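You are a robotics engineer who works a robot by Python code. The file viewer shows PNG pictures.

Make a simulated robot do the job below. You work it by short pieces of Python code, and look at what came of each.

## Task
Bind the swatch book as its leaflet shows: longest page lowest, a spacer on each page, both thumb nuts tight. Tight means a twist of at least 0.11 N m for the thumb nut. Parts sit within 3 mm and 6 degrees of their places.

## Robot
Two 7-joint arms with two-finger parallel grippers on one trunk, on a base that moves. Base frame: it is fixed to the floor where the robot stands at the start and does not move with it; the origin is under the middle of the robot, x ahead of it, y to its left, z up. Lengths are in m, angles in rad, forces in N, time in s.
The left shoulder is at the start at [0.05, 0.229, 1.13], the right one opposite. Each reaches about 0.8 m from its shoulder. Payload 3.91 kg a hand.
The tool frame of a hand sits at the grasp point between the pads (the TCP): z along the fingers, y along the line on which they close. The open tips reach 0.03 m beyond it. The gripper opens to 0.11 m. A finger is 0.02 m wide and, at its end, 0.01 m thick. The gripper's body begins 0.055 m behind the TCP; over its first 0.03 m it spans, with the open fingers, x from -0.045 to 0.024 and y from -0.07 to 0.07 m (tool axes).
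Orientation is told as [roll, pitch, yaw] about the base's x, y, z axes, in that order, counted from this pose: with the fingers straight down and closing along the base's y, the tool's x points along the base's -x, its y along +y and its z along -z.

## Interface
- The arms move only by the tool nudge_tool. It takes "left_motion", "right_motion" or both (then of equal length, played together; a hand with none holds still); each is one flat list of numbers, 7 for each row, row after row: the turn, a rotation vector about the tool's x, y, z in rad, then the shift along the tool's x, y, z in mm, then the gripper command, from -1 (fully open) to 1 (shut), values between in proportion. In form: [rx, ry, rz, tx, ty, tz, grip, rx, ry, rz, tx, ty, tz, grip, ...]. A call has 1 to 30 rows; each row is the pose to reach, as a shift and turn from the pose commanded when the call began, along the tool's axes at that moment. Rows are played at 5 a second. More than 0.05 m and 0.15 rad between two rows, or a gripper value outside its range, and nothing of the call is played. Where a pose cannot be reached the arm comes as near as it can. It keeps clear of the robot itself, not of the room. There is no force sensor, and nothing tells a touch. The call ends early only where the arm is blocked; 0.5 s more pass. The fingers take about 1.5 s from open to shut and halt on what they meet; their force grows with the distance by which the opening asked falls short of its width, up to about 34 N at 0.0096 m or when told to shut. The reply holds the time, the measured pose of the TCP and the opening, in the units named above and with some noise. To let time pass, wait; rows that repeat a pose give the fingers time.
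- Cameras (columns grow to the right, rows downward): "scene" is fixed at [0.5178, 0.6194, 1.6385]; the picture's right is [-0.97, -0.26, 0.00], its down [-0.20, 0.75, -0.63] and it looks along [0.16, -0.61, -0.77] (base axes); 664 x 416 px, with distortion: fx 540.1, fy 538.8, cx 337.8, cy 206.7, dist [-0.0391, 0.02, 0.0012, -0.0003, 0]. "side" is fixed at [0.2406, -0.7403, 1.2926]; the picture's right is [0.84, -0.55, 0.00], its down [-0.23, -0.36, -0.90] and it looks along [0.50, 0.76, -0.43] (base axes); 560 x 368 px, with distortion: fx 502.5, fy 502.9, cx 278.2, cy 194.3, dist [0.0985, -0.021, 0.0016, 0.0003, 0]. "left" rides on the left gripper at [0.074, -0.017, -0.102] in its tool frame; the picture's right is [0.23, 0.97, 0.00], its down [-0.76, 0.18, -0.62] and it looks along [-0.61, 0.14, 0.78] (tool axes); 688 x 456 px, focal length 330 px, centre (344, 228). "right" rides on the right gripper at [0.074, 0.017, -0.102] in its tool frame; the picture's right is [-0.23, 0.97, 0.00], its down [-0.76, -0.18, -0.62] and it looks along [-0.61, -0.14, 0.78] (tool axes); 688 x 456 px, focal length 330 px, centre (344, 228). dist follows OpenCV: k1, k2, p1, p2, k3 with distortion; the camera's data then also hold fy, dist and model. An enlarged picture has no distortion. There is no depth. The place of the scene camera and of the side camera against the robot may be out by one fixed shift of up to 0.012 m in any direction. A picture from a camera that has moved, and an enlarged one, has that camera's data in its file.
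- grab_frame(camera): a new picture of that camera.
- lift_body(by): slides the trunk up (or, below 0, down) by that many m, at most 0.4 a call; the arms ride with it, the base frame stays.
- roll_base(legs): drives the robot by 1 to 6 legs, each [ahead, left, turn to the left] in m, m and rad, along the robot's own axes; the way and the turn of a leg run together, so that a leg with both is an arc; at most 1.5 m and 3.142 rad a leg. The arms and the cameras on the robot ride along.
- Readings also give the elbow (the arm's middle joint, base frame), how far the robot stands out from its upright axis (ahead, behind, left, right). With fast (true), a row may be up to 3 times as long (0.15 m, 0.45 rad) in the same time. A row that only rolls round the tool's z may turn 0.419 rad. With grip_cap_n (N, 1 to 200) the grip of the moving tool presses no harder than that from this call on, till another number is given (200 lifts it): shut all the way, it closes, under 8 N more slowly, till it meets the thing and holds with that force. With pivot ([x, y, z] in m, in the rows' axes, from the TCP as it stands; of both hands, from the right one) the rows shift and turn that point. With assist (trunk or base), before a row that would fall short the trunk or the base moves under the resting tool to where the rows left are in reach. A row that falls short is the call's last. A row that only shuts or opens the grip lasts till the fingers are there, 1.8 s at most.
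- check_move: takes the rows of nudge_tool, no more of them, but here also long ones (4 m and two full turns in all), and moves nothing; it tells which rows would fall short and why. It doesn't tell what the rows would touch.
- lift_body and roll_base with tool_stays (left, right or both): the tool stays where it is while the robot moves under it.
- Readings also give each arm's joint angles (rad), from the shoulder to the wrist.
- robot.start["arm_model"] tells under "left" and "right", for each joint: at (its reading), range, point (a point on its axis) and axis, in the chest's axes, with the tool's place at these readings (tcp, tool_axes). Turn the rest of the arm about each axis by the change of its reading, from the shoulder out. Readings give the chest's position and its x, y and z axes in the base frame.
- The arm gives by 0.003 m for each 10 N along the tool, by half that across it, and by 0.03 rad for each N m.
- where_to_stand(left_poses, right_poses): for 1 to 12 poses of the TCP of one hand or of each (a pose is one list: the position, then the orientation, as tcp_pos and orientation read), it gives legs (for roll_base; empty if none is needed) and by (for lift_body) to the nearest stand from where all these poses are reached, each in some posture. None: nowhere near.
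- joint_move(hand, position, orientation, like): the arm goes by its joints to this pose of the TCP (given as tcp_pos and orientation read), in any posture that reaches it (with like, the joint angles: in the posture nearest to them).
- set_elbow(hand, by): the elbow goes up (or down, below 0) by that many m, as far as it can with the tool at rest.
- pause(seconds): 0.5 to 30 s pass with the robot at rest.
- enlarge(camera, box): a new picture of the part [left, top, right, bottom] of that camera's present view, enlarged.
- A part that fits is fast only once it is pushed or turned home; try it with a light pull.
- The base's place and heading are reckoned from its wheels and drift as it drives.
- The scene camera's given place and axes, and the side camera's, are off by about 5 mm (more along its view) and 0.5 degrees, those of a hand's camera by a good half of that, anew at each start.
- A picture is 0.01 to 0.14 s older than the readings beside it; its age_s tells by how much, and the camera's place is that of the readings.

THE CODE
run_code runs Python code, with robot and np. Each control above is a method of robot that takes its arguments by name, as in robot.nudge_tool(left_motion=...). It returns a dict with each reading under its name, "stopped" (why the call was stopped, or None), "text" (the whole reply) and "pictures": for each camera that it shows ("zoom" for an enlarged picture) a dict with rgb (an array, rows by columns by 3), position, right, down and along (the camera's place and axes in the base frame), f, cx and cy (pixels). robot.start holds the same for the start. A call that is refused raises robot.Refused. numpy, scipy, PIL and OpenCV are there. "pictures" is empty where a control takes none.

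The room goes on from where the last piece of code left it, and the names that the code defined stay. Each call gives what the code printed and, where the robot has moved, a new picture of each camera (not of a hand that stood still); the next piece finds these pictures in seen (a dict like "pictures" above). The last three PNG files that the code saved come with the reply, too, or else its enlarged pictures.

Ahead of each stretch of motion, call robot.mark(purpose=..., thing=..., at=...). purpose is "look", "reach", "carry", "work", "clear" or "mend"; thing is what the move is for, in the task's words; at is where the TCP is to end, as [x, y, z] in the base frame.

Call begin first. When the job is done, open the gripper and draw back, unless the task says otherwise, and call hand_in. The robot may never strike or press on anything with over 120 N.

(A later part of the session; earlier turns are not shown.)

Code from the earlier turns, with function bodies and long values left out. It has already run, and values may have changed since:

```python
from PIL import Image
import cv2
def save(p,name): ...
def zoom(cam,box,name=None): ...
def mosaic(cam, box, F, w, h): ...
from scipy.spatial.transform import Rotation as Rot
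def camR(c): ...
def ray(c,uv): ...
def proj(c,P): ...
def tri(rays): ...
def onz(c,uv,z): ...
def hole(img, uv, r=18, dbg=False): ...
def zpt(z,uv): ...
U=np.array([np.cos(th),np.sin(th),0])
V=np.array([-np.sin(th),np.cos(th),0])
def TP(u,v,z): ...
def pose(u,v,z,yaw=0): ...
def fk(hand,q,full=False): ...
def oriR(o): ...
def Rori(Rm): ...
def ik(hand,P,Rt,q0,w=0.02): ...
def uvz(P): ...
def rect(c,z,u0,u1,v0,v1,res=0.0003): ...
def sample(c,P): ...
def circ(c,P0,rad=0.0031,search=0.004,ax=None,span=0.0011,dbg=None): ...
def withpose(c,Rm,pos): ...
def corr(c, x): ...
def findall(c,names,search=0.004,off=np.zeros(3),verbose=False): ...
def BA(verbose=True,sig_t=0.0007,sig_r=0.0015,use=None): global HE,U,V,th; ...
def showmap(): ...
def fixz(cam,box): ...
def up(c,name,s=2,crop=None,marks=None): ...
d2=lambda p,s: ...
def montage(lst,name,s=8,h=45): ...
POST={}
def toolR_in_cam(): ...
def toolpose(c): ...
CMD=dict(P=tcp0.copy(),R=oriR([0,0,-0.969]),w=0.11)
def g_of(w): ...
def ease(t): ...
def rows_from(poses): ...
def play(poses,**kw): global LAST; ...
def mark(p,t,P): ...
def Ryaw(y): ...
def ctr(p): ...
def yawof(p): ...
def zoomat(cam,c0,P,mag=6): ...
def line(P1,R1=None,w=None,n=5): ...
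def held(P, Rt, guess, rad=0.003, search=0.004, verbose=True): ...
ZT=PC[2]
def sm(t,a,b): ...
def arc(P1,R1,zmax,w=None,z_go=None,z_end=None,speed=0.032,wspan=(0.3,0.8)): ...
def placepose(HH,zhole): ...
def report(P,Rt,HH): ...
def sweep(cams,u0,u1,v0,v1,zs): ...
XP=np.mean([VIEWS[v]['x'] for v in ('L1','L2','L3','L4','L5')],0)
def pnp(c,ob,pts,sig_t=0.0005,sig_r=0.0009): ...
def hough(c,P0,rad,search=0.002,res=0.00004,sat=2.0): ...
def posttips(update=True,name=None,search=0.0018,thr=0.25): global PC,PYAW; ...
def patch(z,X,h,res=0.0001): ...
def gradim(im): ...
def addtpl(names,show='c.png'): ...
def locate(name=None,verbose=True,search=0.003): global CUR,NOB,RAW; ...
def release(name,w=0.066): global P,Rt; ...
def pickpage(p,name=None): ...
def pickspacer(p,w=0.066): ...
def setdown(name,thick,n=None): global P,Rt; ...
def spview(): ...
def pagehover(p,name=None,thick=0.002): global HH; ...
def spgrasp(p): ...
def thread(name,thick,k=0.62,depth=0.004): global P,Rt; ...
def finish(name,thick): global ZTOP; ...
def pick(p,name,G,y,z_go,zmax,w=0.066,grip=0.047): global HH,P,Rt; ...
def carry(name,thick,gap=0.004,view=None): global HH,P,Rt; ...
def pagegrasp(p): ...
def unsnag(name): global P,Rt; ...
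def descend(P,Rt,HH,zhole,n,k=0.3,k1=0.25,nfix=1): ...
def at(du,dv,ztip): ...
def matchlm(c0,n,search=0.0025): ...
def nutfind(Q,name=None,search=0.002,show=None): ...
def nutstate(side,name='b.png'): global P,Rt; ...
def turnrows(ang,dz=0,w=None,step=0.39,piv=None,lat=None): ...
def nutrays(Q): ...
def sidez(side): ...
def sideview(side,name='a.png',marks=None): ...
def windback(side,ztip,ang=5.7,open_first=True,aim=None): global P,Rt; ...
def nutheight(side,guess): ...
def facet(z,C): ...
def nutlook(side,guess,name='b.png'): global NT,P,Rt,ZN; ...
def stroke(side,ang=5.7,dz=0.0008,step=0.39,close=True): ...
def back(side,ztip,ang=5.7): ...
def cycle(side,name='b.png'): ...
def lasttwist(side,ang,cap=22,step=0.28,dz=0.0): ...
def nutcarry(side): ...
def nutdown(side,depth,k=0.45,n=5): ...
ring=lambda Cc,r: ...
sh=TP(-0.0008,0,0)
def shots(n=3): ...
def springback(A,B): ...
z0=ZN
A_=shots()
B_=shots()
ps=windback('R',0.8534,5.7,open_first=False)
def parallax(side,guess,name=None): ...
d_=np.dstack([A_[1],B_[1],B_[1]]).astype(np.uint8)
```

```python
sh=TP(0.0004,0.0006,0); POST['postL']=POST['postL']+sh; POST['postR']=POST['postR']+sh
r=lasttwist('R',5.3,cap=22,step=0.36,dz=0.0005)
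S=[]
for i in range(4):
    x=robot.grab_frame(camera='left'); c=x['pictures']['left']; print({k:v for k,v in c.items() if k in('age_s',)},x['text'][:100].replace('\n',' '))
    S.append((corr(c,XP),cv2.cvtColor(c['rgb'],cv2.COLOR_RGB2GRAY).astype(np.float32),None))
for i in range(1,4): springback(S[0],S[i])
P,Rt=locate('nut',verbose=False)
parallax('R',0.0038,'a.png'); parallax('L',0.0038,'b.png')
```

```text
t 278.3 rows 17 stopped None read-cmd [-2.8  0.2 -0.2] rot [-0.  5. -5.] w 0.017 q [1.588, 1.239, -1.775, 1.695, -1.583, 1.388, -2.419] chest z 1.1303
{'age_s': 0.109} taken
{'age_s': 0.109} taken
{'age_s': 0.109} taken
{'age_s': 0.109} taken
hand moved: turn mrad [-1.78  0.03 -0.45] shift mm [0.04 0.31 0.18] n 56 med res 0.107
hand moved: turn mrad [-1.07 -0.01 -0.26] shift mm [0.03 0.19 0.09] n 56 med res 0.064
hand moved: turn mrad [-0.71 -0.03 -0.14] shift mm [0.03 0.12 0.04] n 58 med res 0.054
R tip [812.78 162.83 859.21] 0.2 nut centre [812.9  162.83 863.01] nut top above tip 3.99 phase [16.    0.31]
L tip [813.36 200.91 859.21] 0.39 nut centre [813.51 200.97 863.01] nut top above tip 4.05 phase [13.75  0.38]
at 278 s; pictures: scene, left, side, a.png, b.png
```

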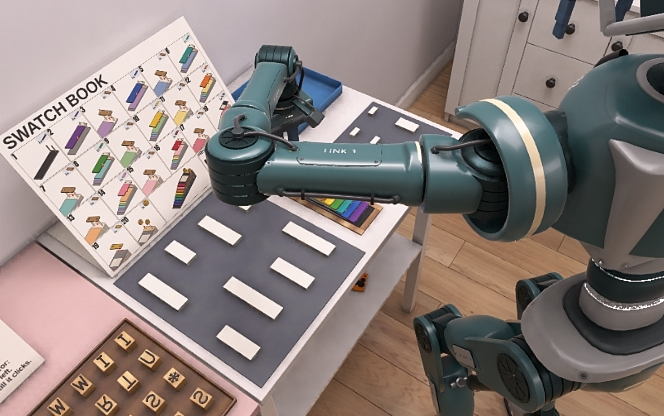

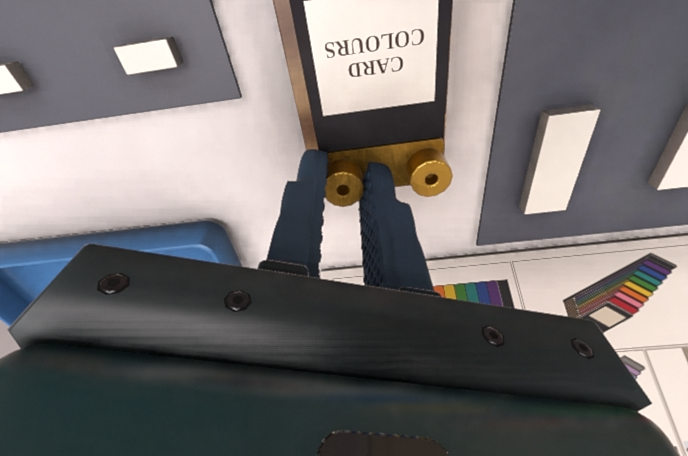

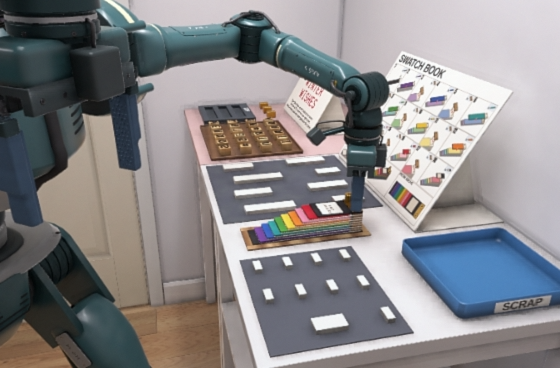

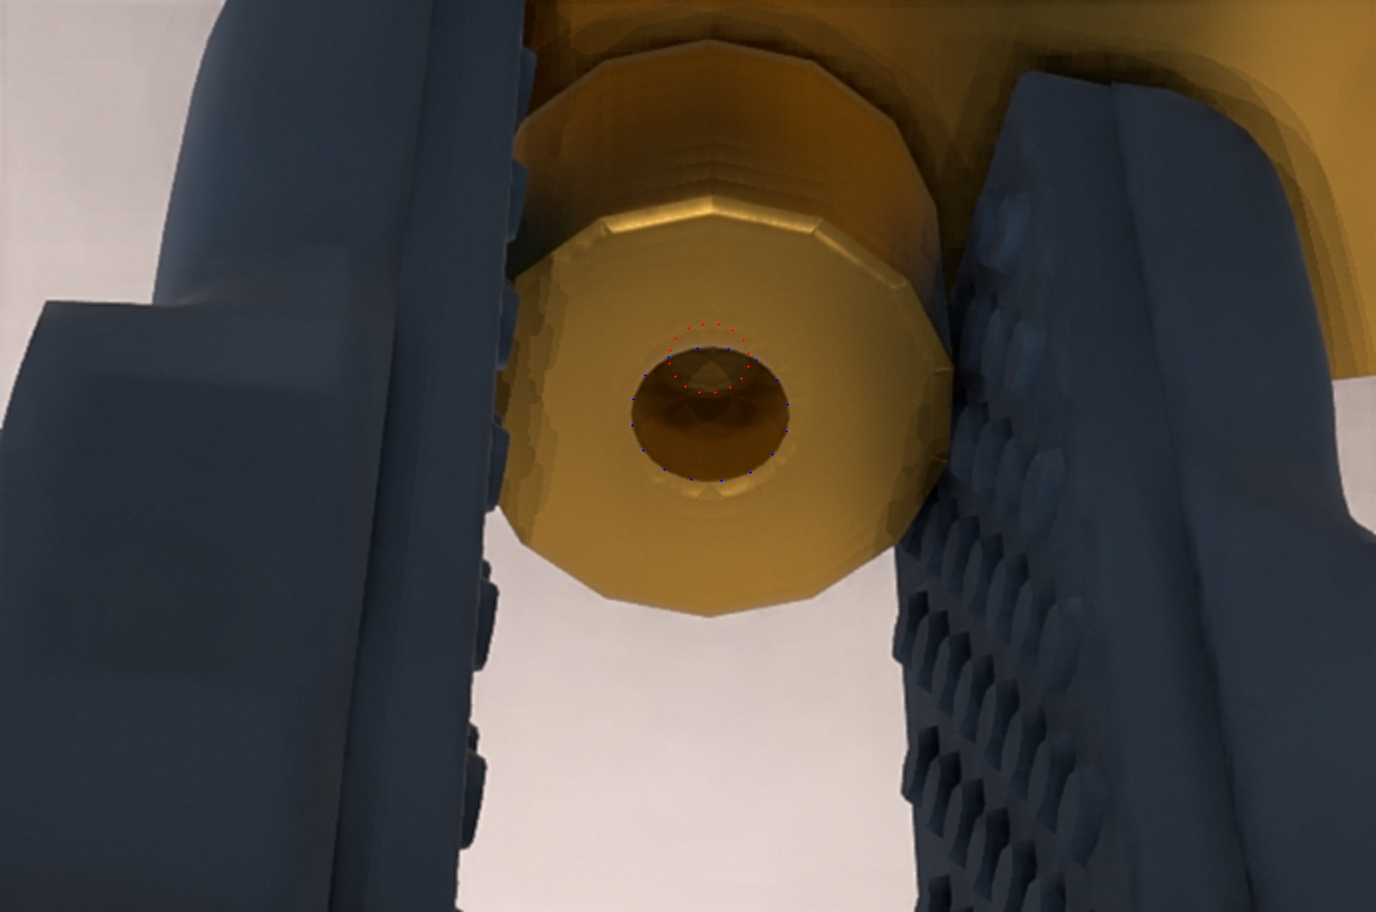

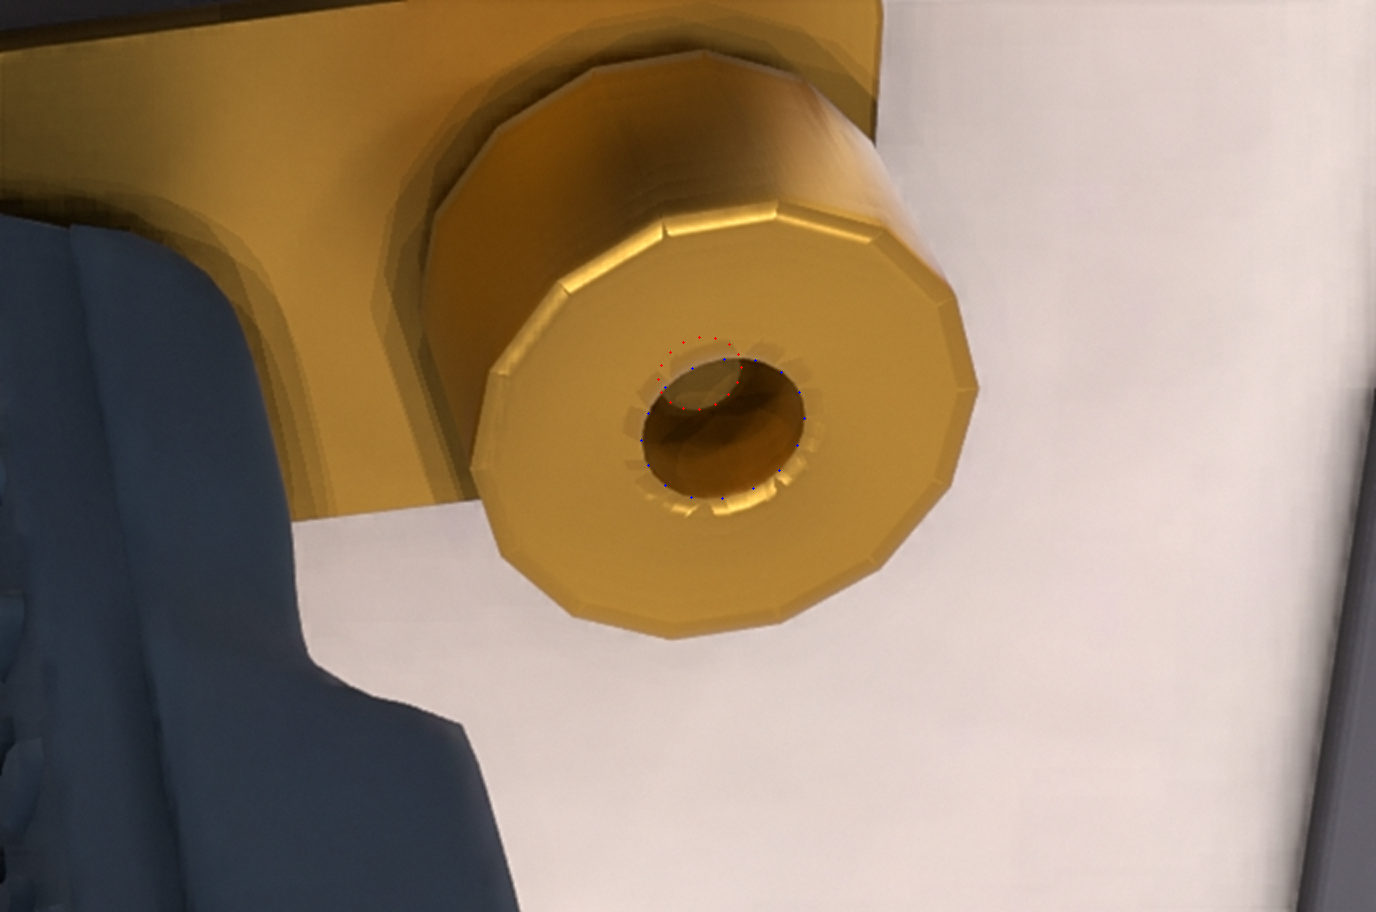

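```python
A0=shots()
r=robot.pause(seconds=0.5); print(r['left_joint angles'],r['left_orientation'],r['left_width'])
A_=shots(); springback(A0,A_)
mark('clear','thumb nut',CMD['P']); r=play([(CMD['P'],CMD['R'],0.026)]); print(r['left_joint angles'],r['left_orientation'])
B_=shots(); springback(A_,B_)
P,Rt=locate('nut',verbose=False)
parallax('R',0.0038,'a.png'); parallax('L',0.0038,'b.png')
d_=np.dstack([A_[1],B_[1],B_[1]]).astype(np.uint8); Image.fromarray(cv2.resize(d_,None,fx=2,fy=2,interpolation=cv2.INTER_CUBIC)).save('c.png')
```

```text
[1.588, 1.239, -1.775, 1.695, -1.583, 1.388, -2.421] [-0.002, 0.005, -0.706] 0.0168
hand moved: turn mrad [ -0.87  -0.2  -20.83] shift mm [-0.12  0.04 -0.03] n 50 med res 0.113
t 279.6 rows 1 stopped None read-cmd [-3.2  1.2 -0.2] rot [ 2. -2.  1.] w 0.0258 q [1.59, 1.241, -1.777, 1.703, -1.593, 1.388, -2.405] chest z 1.1303
[1.59, 1.241, -1.777, 1.703, -1.593, 1.388, -2.405] [0.005, 0.001, -0.7]
hand moved: turn mrad [-2.02 -4.08 -0.63] shift mm [ 0.46  1.35 -1.04] n 55 med res 0.44
R tip [813.19 160.87 859.21] 0.19 nut centre [812.5  161.38 863.01] nut top above tip 2.6 phase [17.5   0.36]
L tip [812.37 199.24 859.21] 0.38 nut centre [812.46 199.27 863.01] nut top above tip 3.94 phase [15.25  0.37]
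at 280 s; pictures: scene, left, side, a.png, b.png, c.png
```

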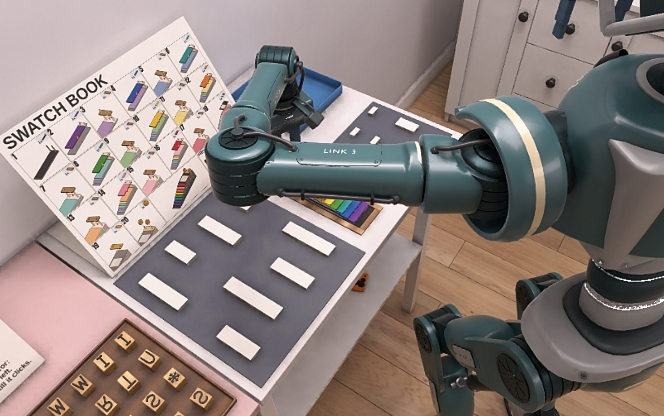

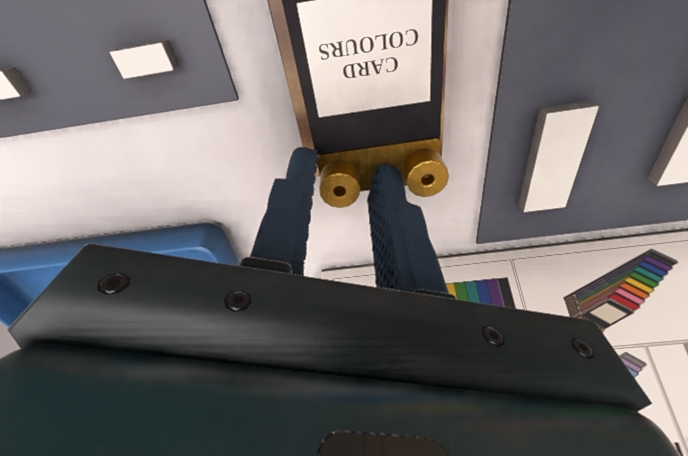

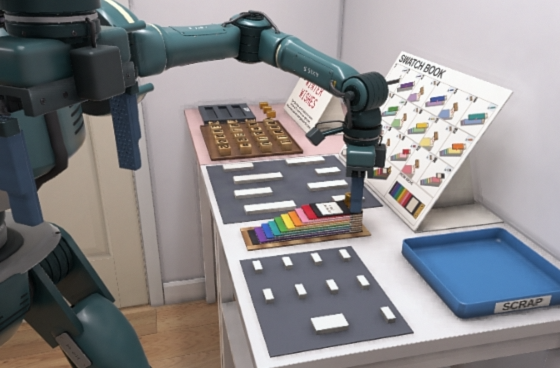

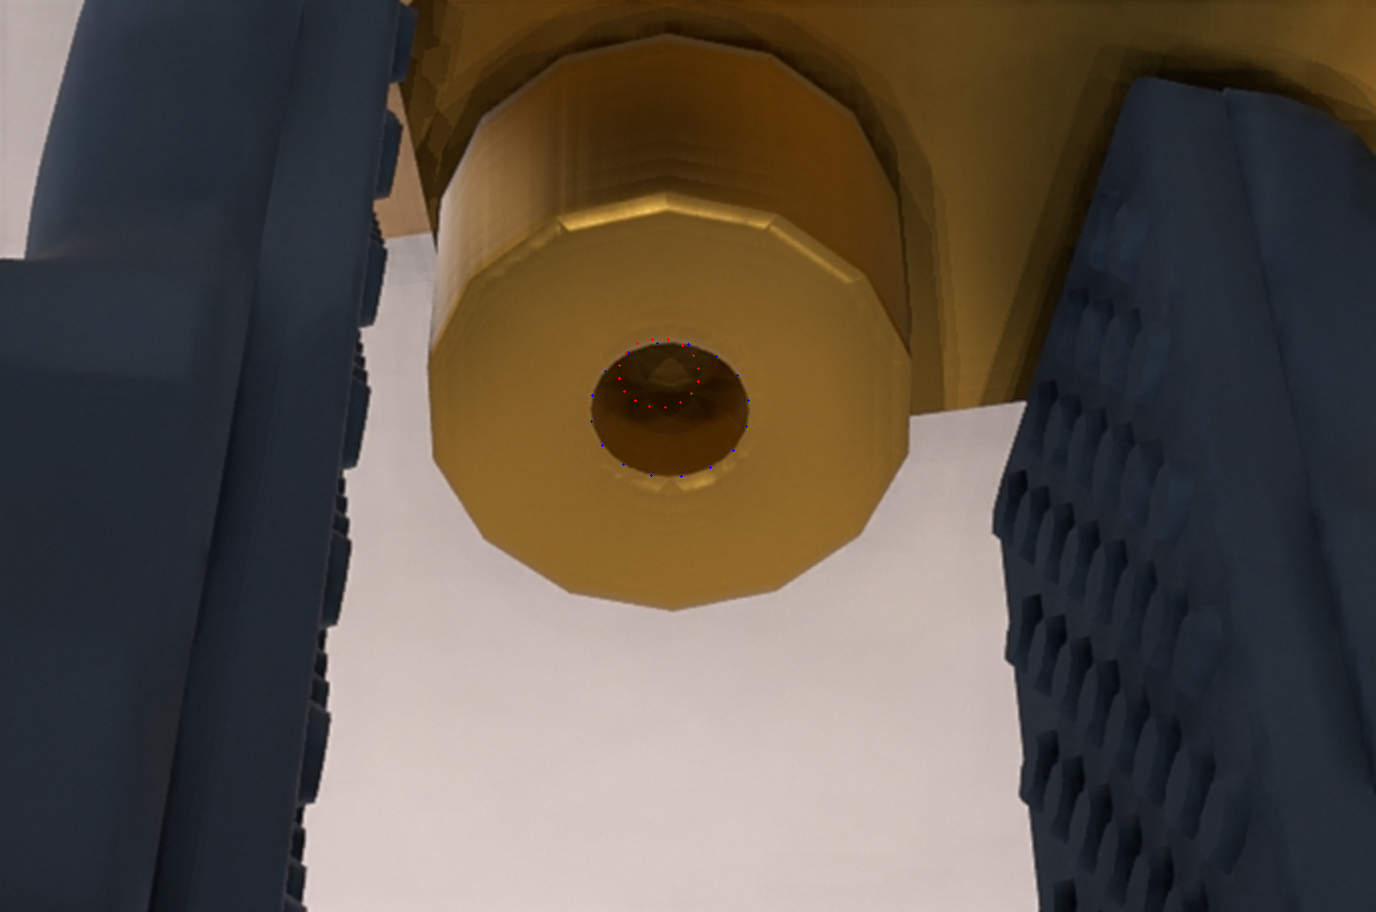

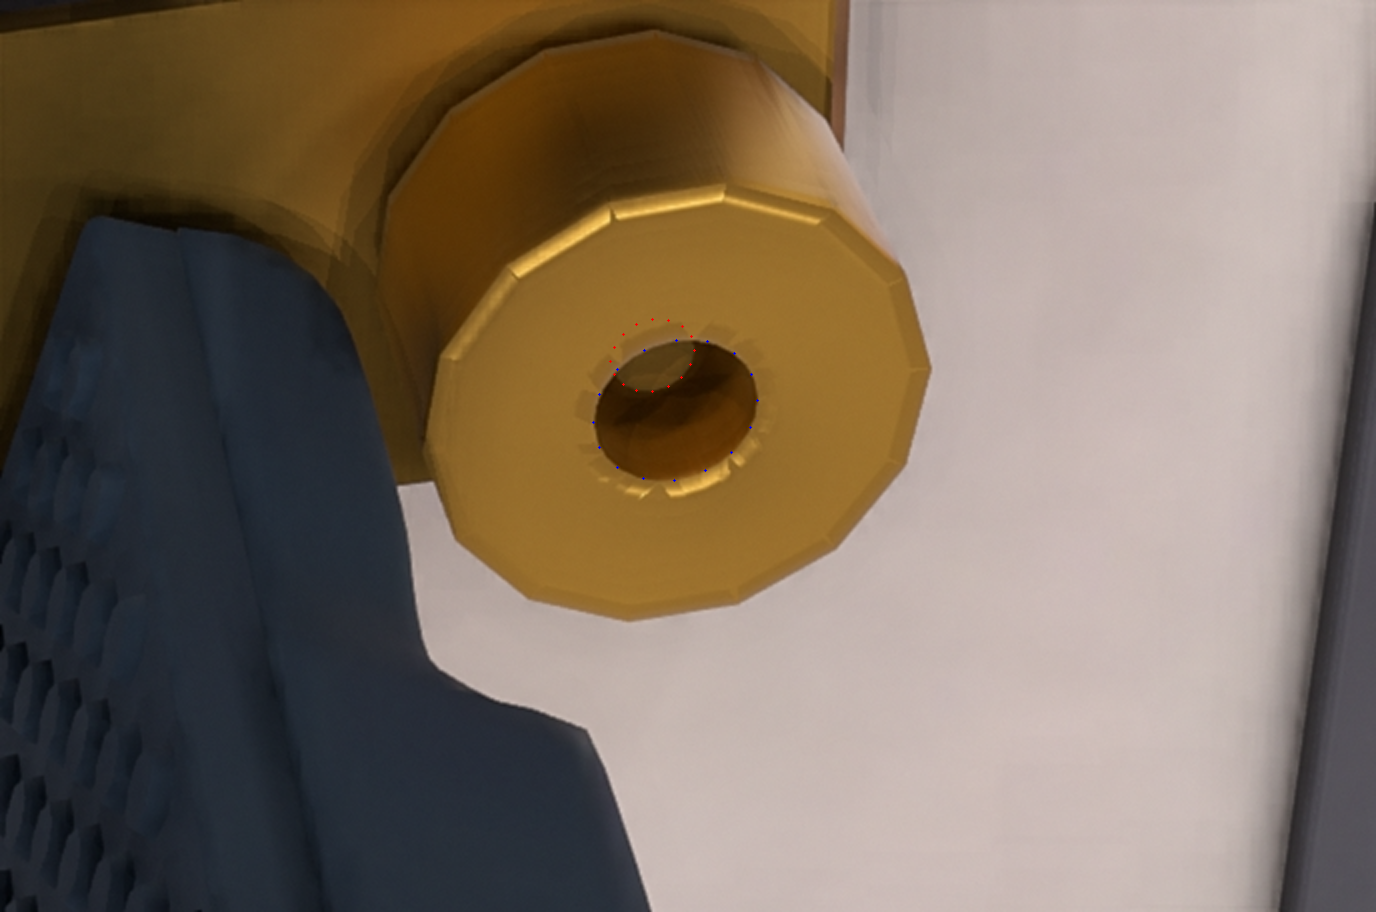

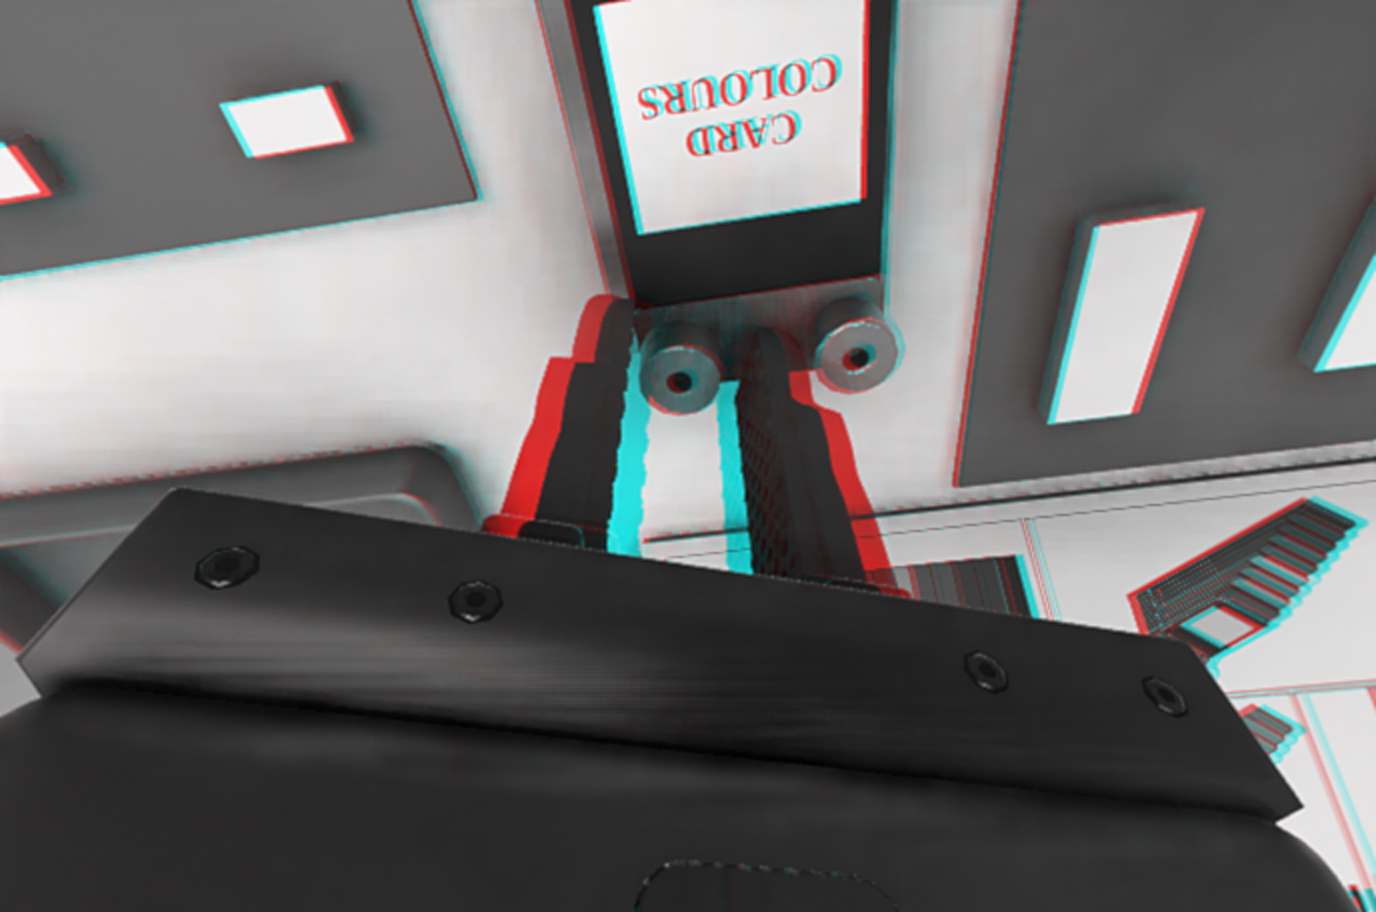

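```python
P0=CMD['P'].copy(); P1=P0+TP(-0.10,0.04,0.15); ps=[]; n=11
for i in range(1,n+1):
    t=i/n; p_=P0+(P1-P0)*sm(t,0.28,1.0); p_[2]=P0[2]+0.15*ease(t)
    ps.append((p_,CMD['R'],0.026+(0.11-0.026)*sm(t,0.3,1.0)))
for p_ in ps: print((uvz(p_[0])*1000).round(0),round(p_[2],3),end=' ')
ck=robot.check_move(left_motion=rows_from(ps))['text']; print(ck[:200])
if 'every row is in reach' in ck:
    mark('clear','swatch book',P1); play(ps)
    zs=zoom('side',[225,170,385,275],'a.png'); zc=zoom('scene',[250,130,400,235],'b.png')
```

```text
[814. 162. 886.] 0.026 [814. 162. 896.] 0.026 [814. 162. 910.] 0.026 [811. 164. 928.] 0.028 [799. 168. 947.] 0.036 [783. 175. 968.] 0.05 [765. 182. 988.] 0.066 [ 746.  189. 1005.] 0.082 [ 730.  196. 1020.] 0.096 [ 719.  200. 1029.] 0.106 [ 714.  202. 1033.] 0.11 every row is in reach
t 282.3 rows 11 stopped None read-cmd [-4.5  1.8 -0.1] rot [ 4. -2.  5.] w 0.1098 q [1.841, 1.478, -1.529, 2.115, -1.389, 1.827, -2.206] chest z 1.1303
at 282 s; pictures: scene, left, side, a.png, b.png
```

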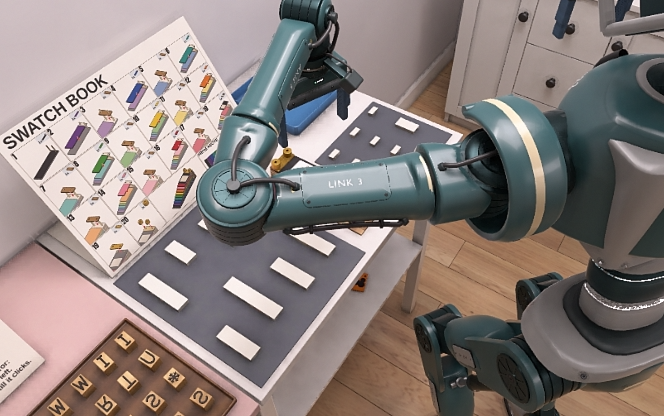

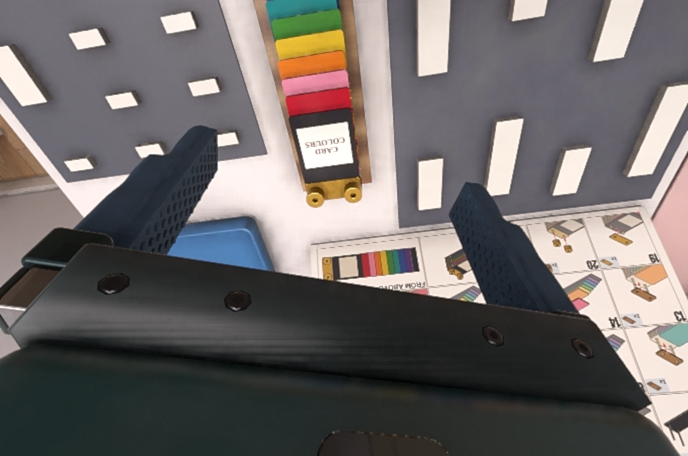

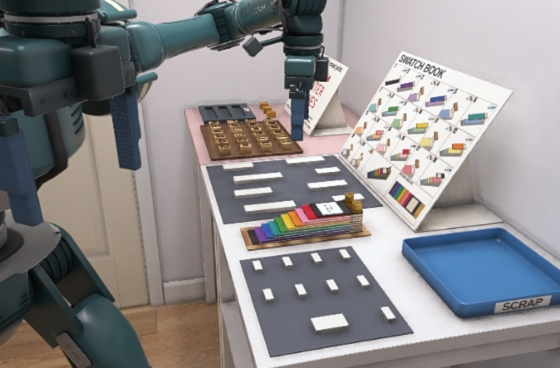

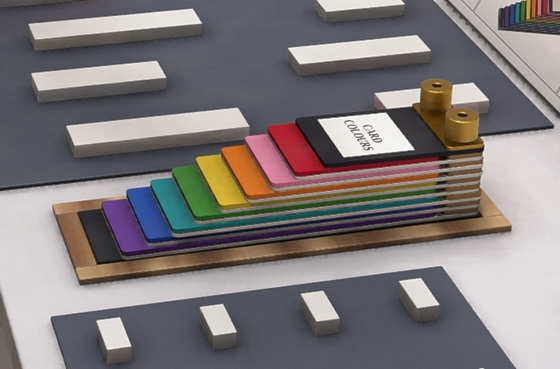

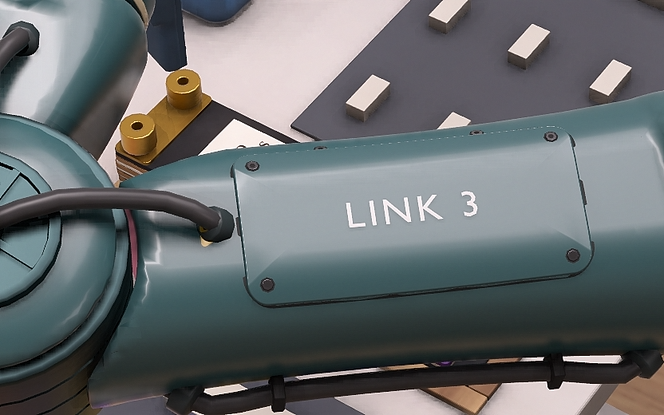

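```python
z=sidez('R'); up(z,'a.png',3)
z2=zoom('left',[240,0,410,215]); up(z2,'b.png',2)
z3=zoom('side',[235,195,330,257]); up(z3,'c.png',2)
print(nutheight('L',0.0038),nutheight('R',0.0038))
```

```text
nut top above post tip 3.53 underside above plate 1.24 sideways -0.05 inl 0.79
nut top above post tip 3.38 underside above plate 1.09 sideways -0.08 inl 0.76
0.8627405561778794 0.8625915415466483
at 282 s; pictures: a.png, b.png, c.png
```

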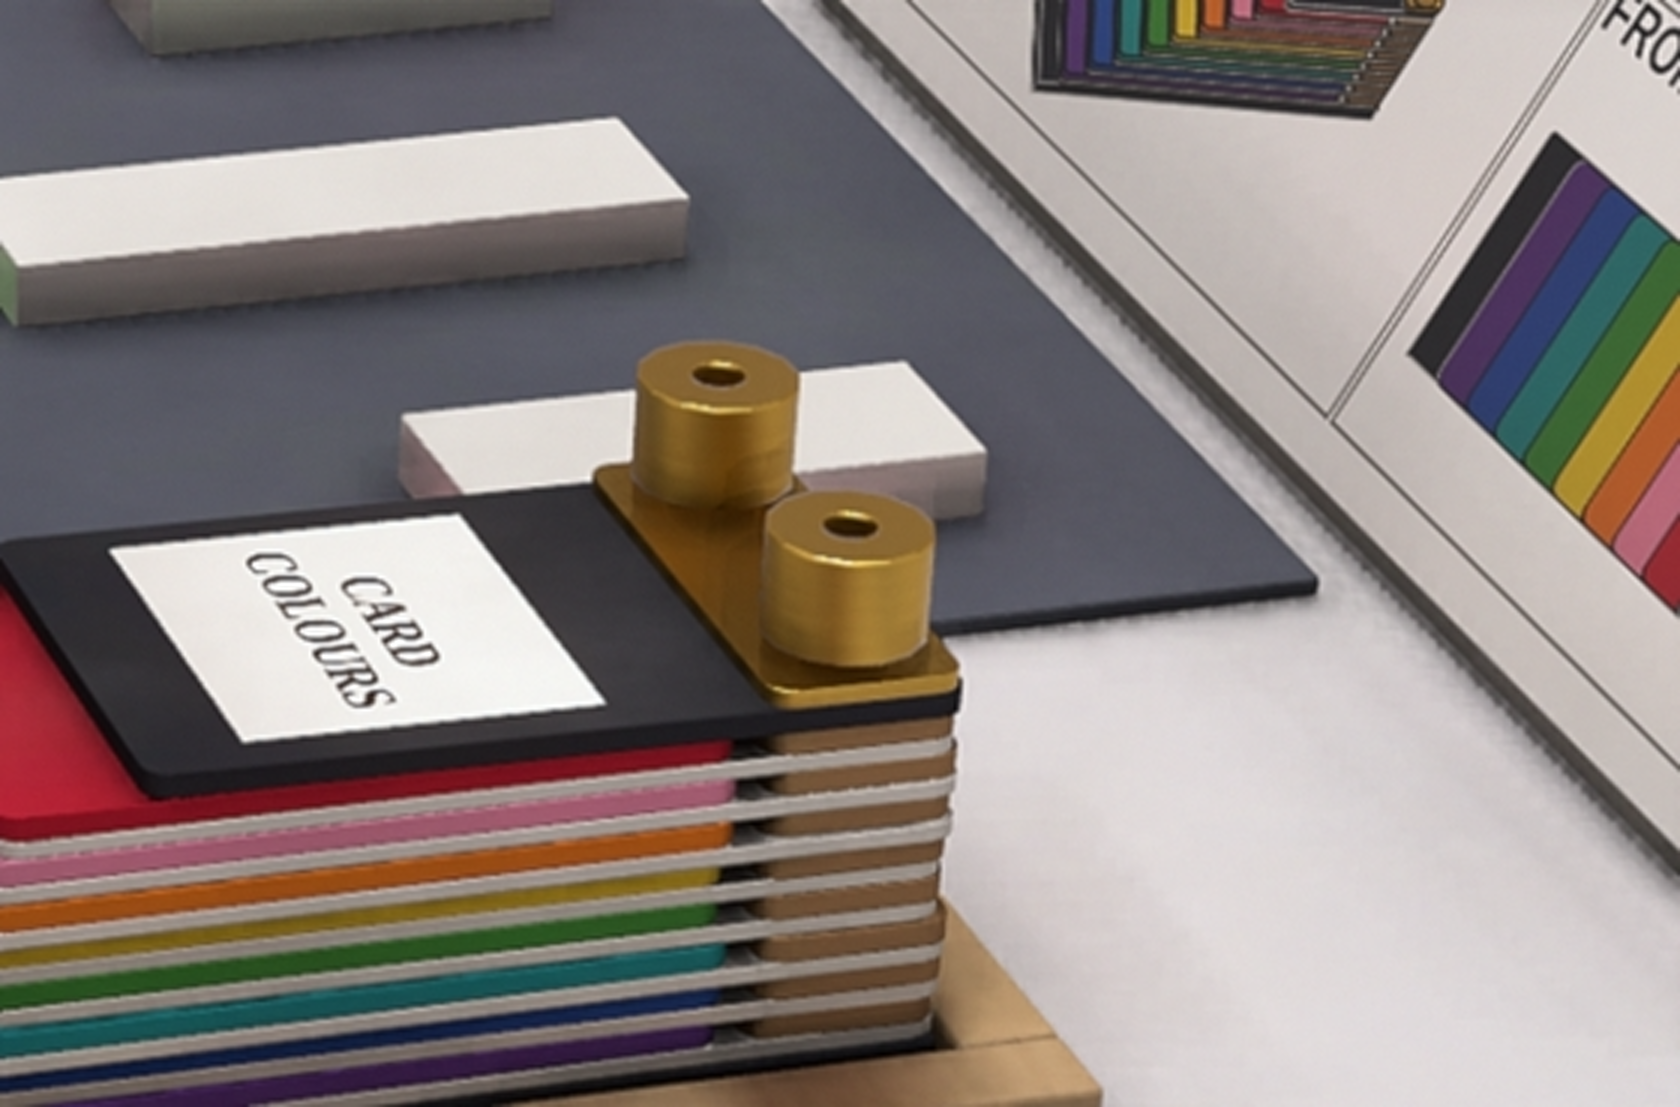

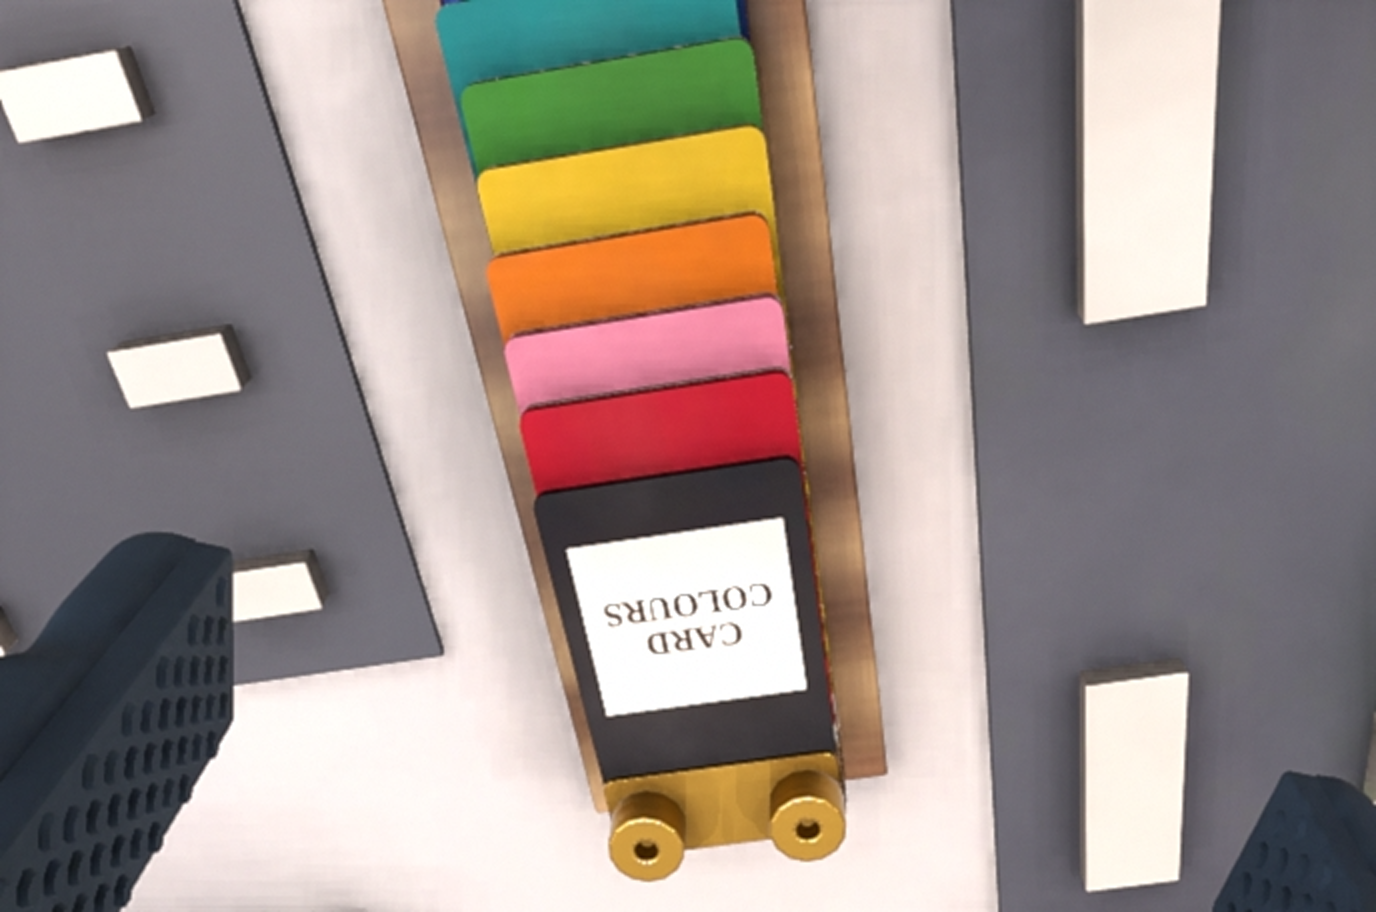

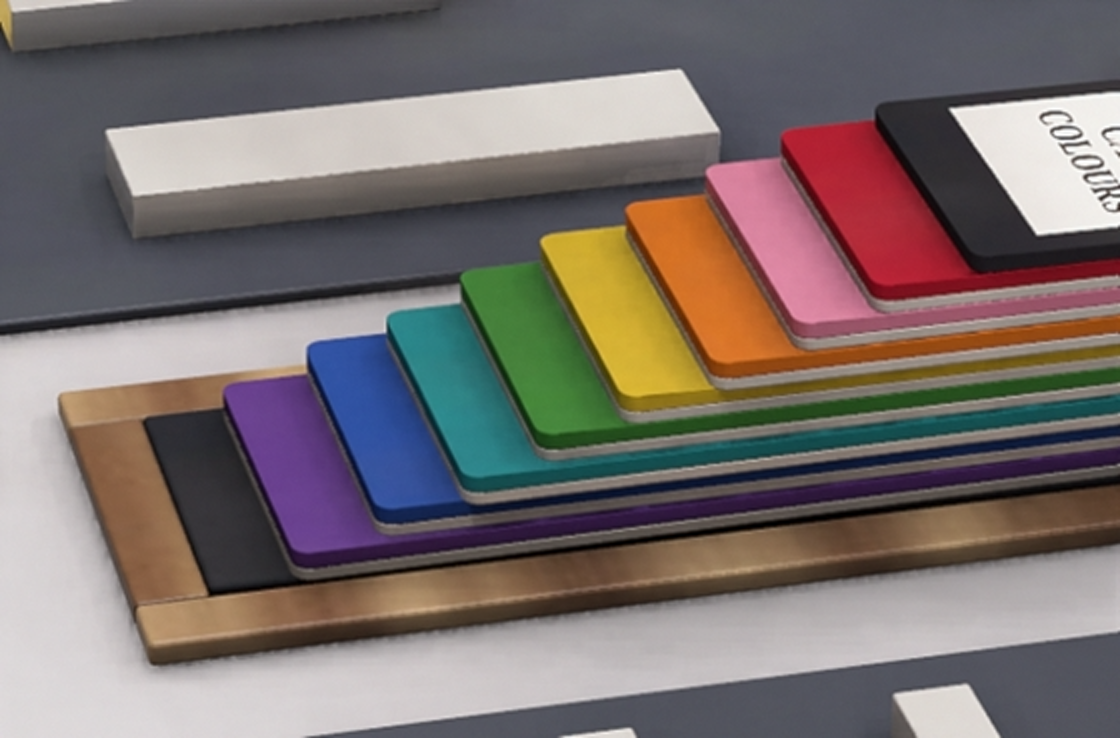

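Request:
hand_in()

```text
Handed in.
```

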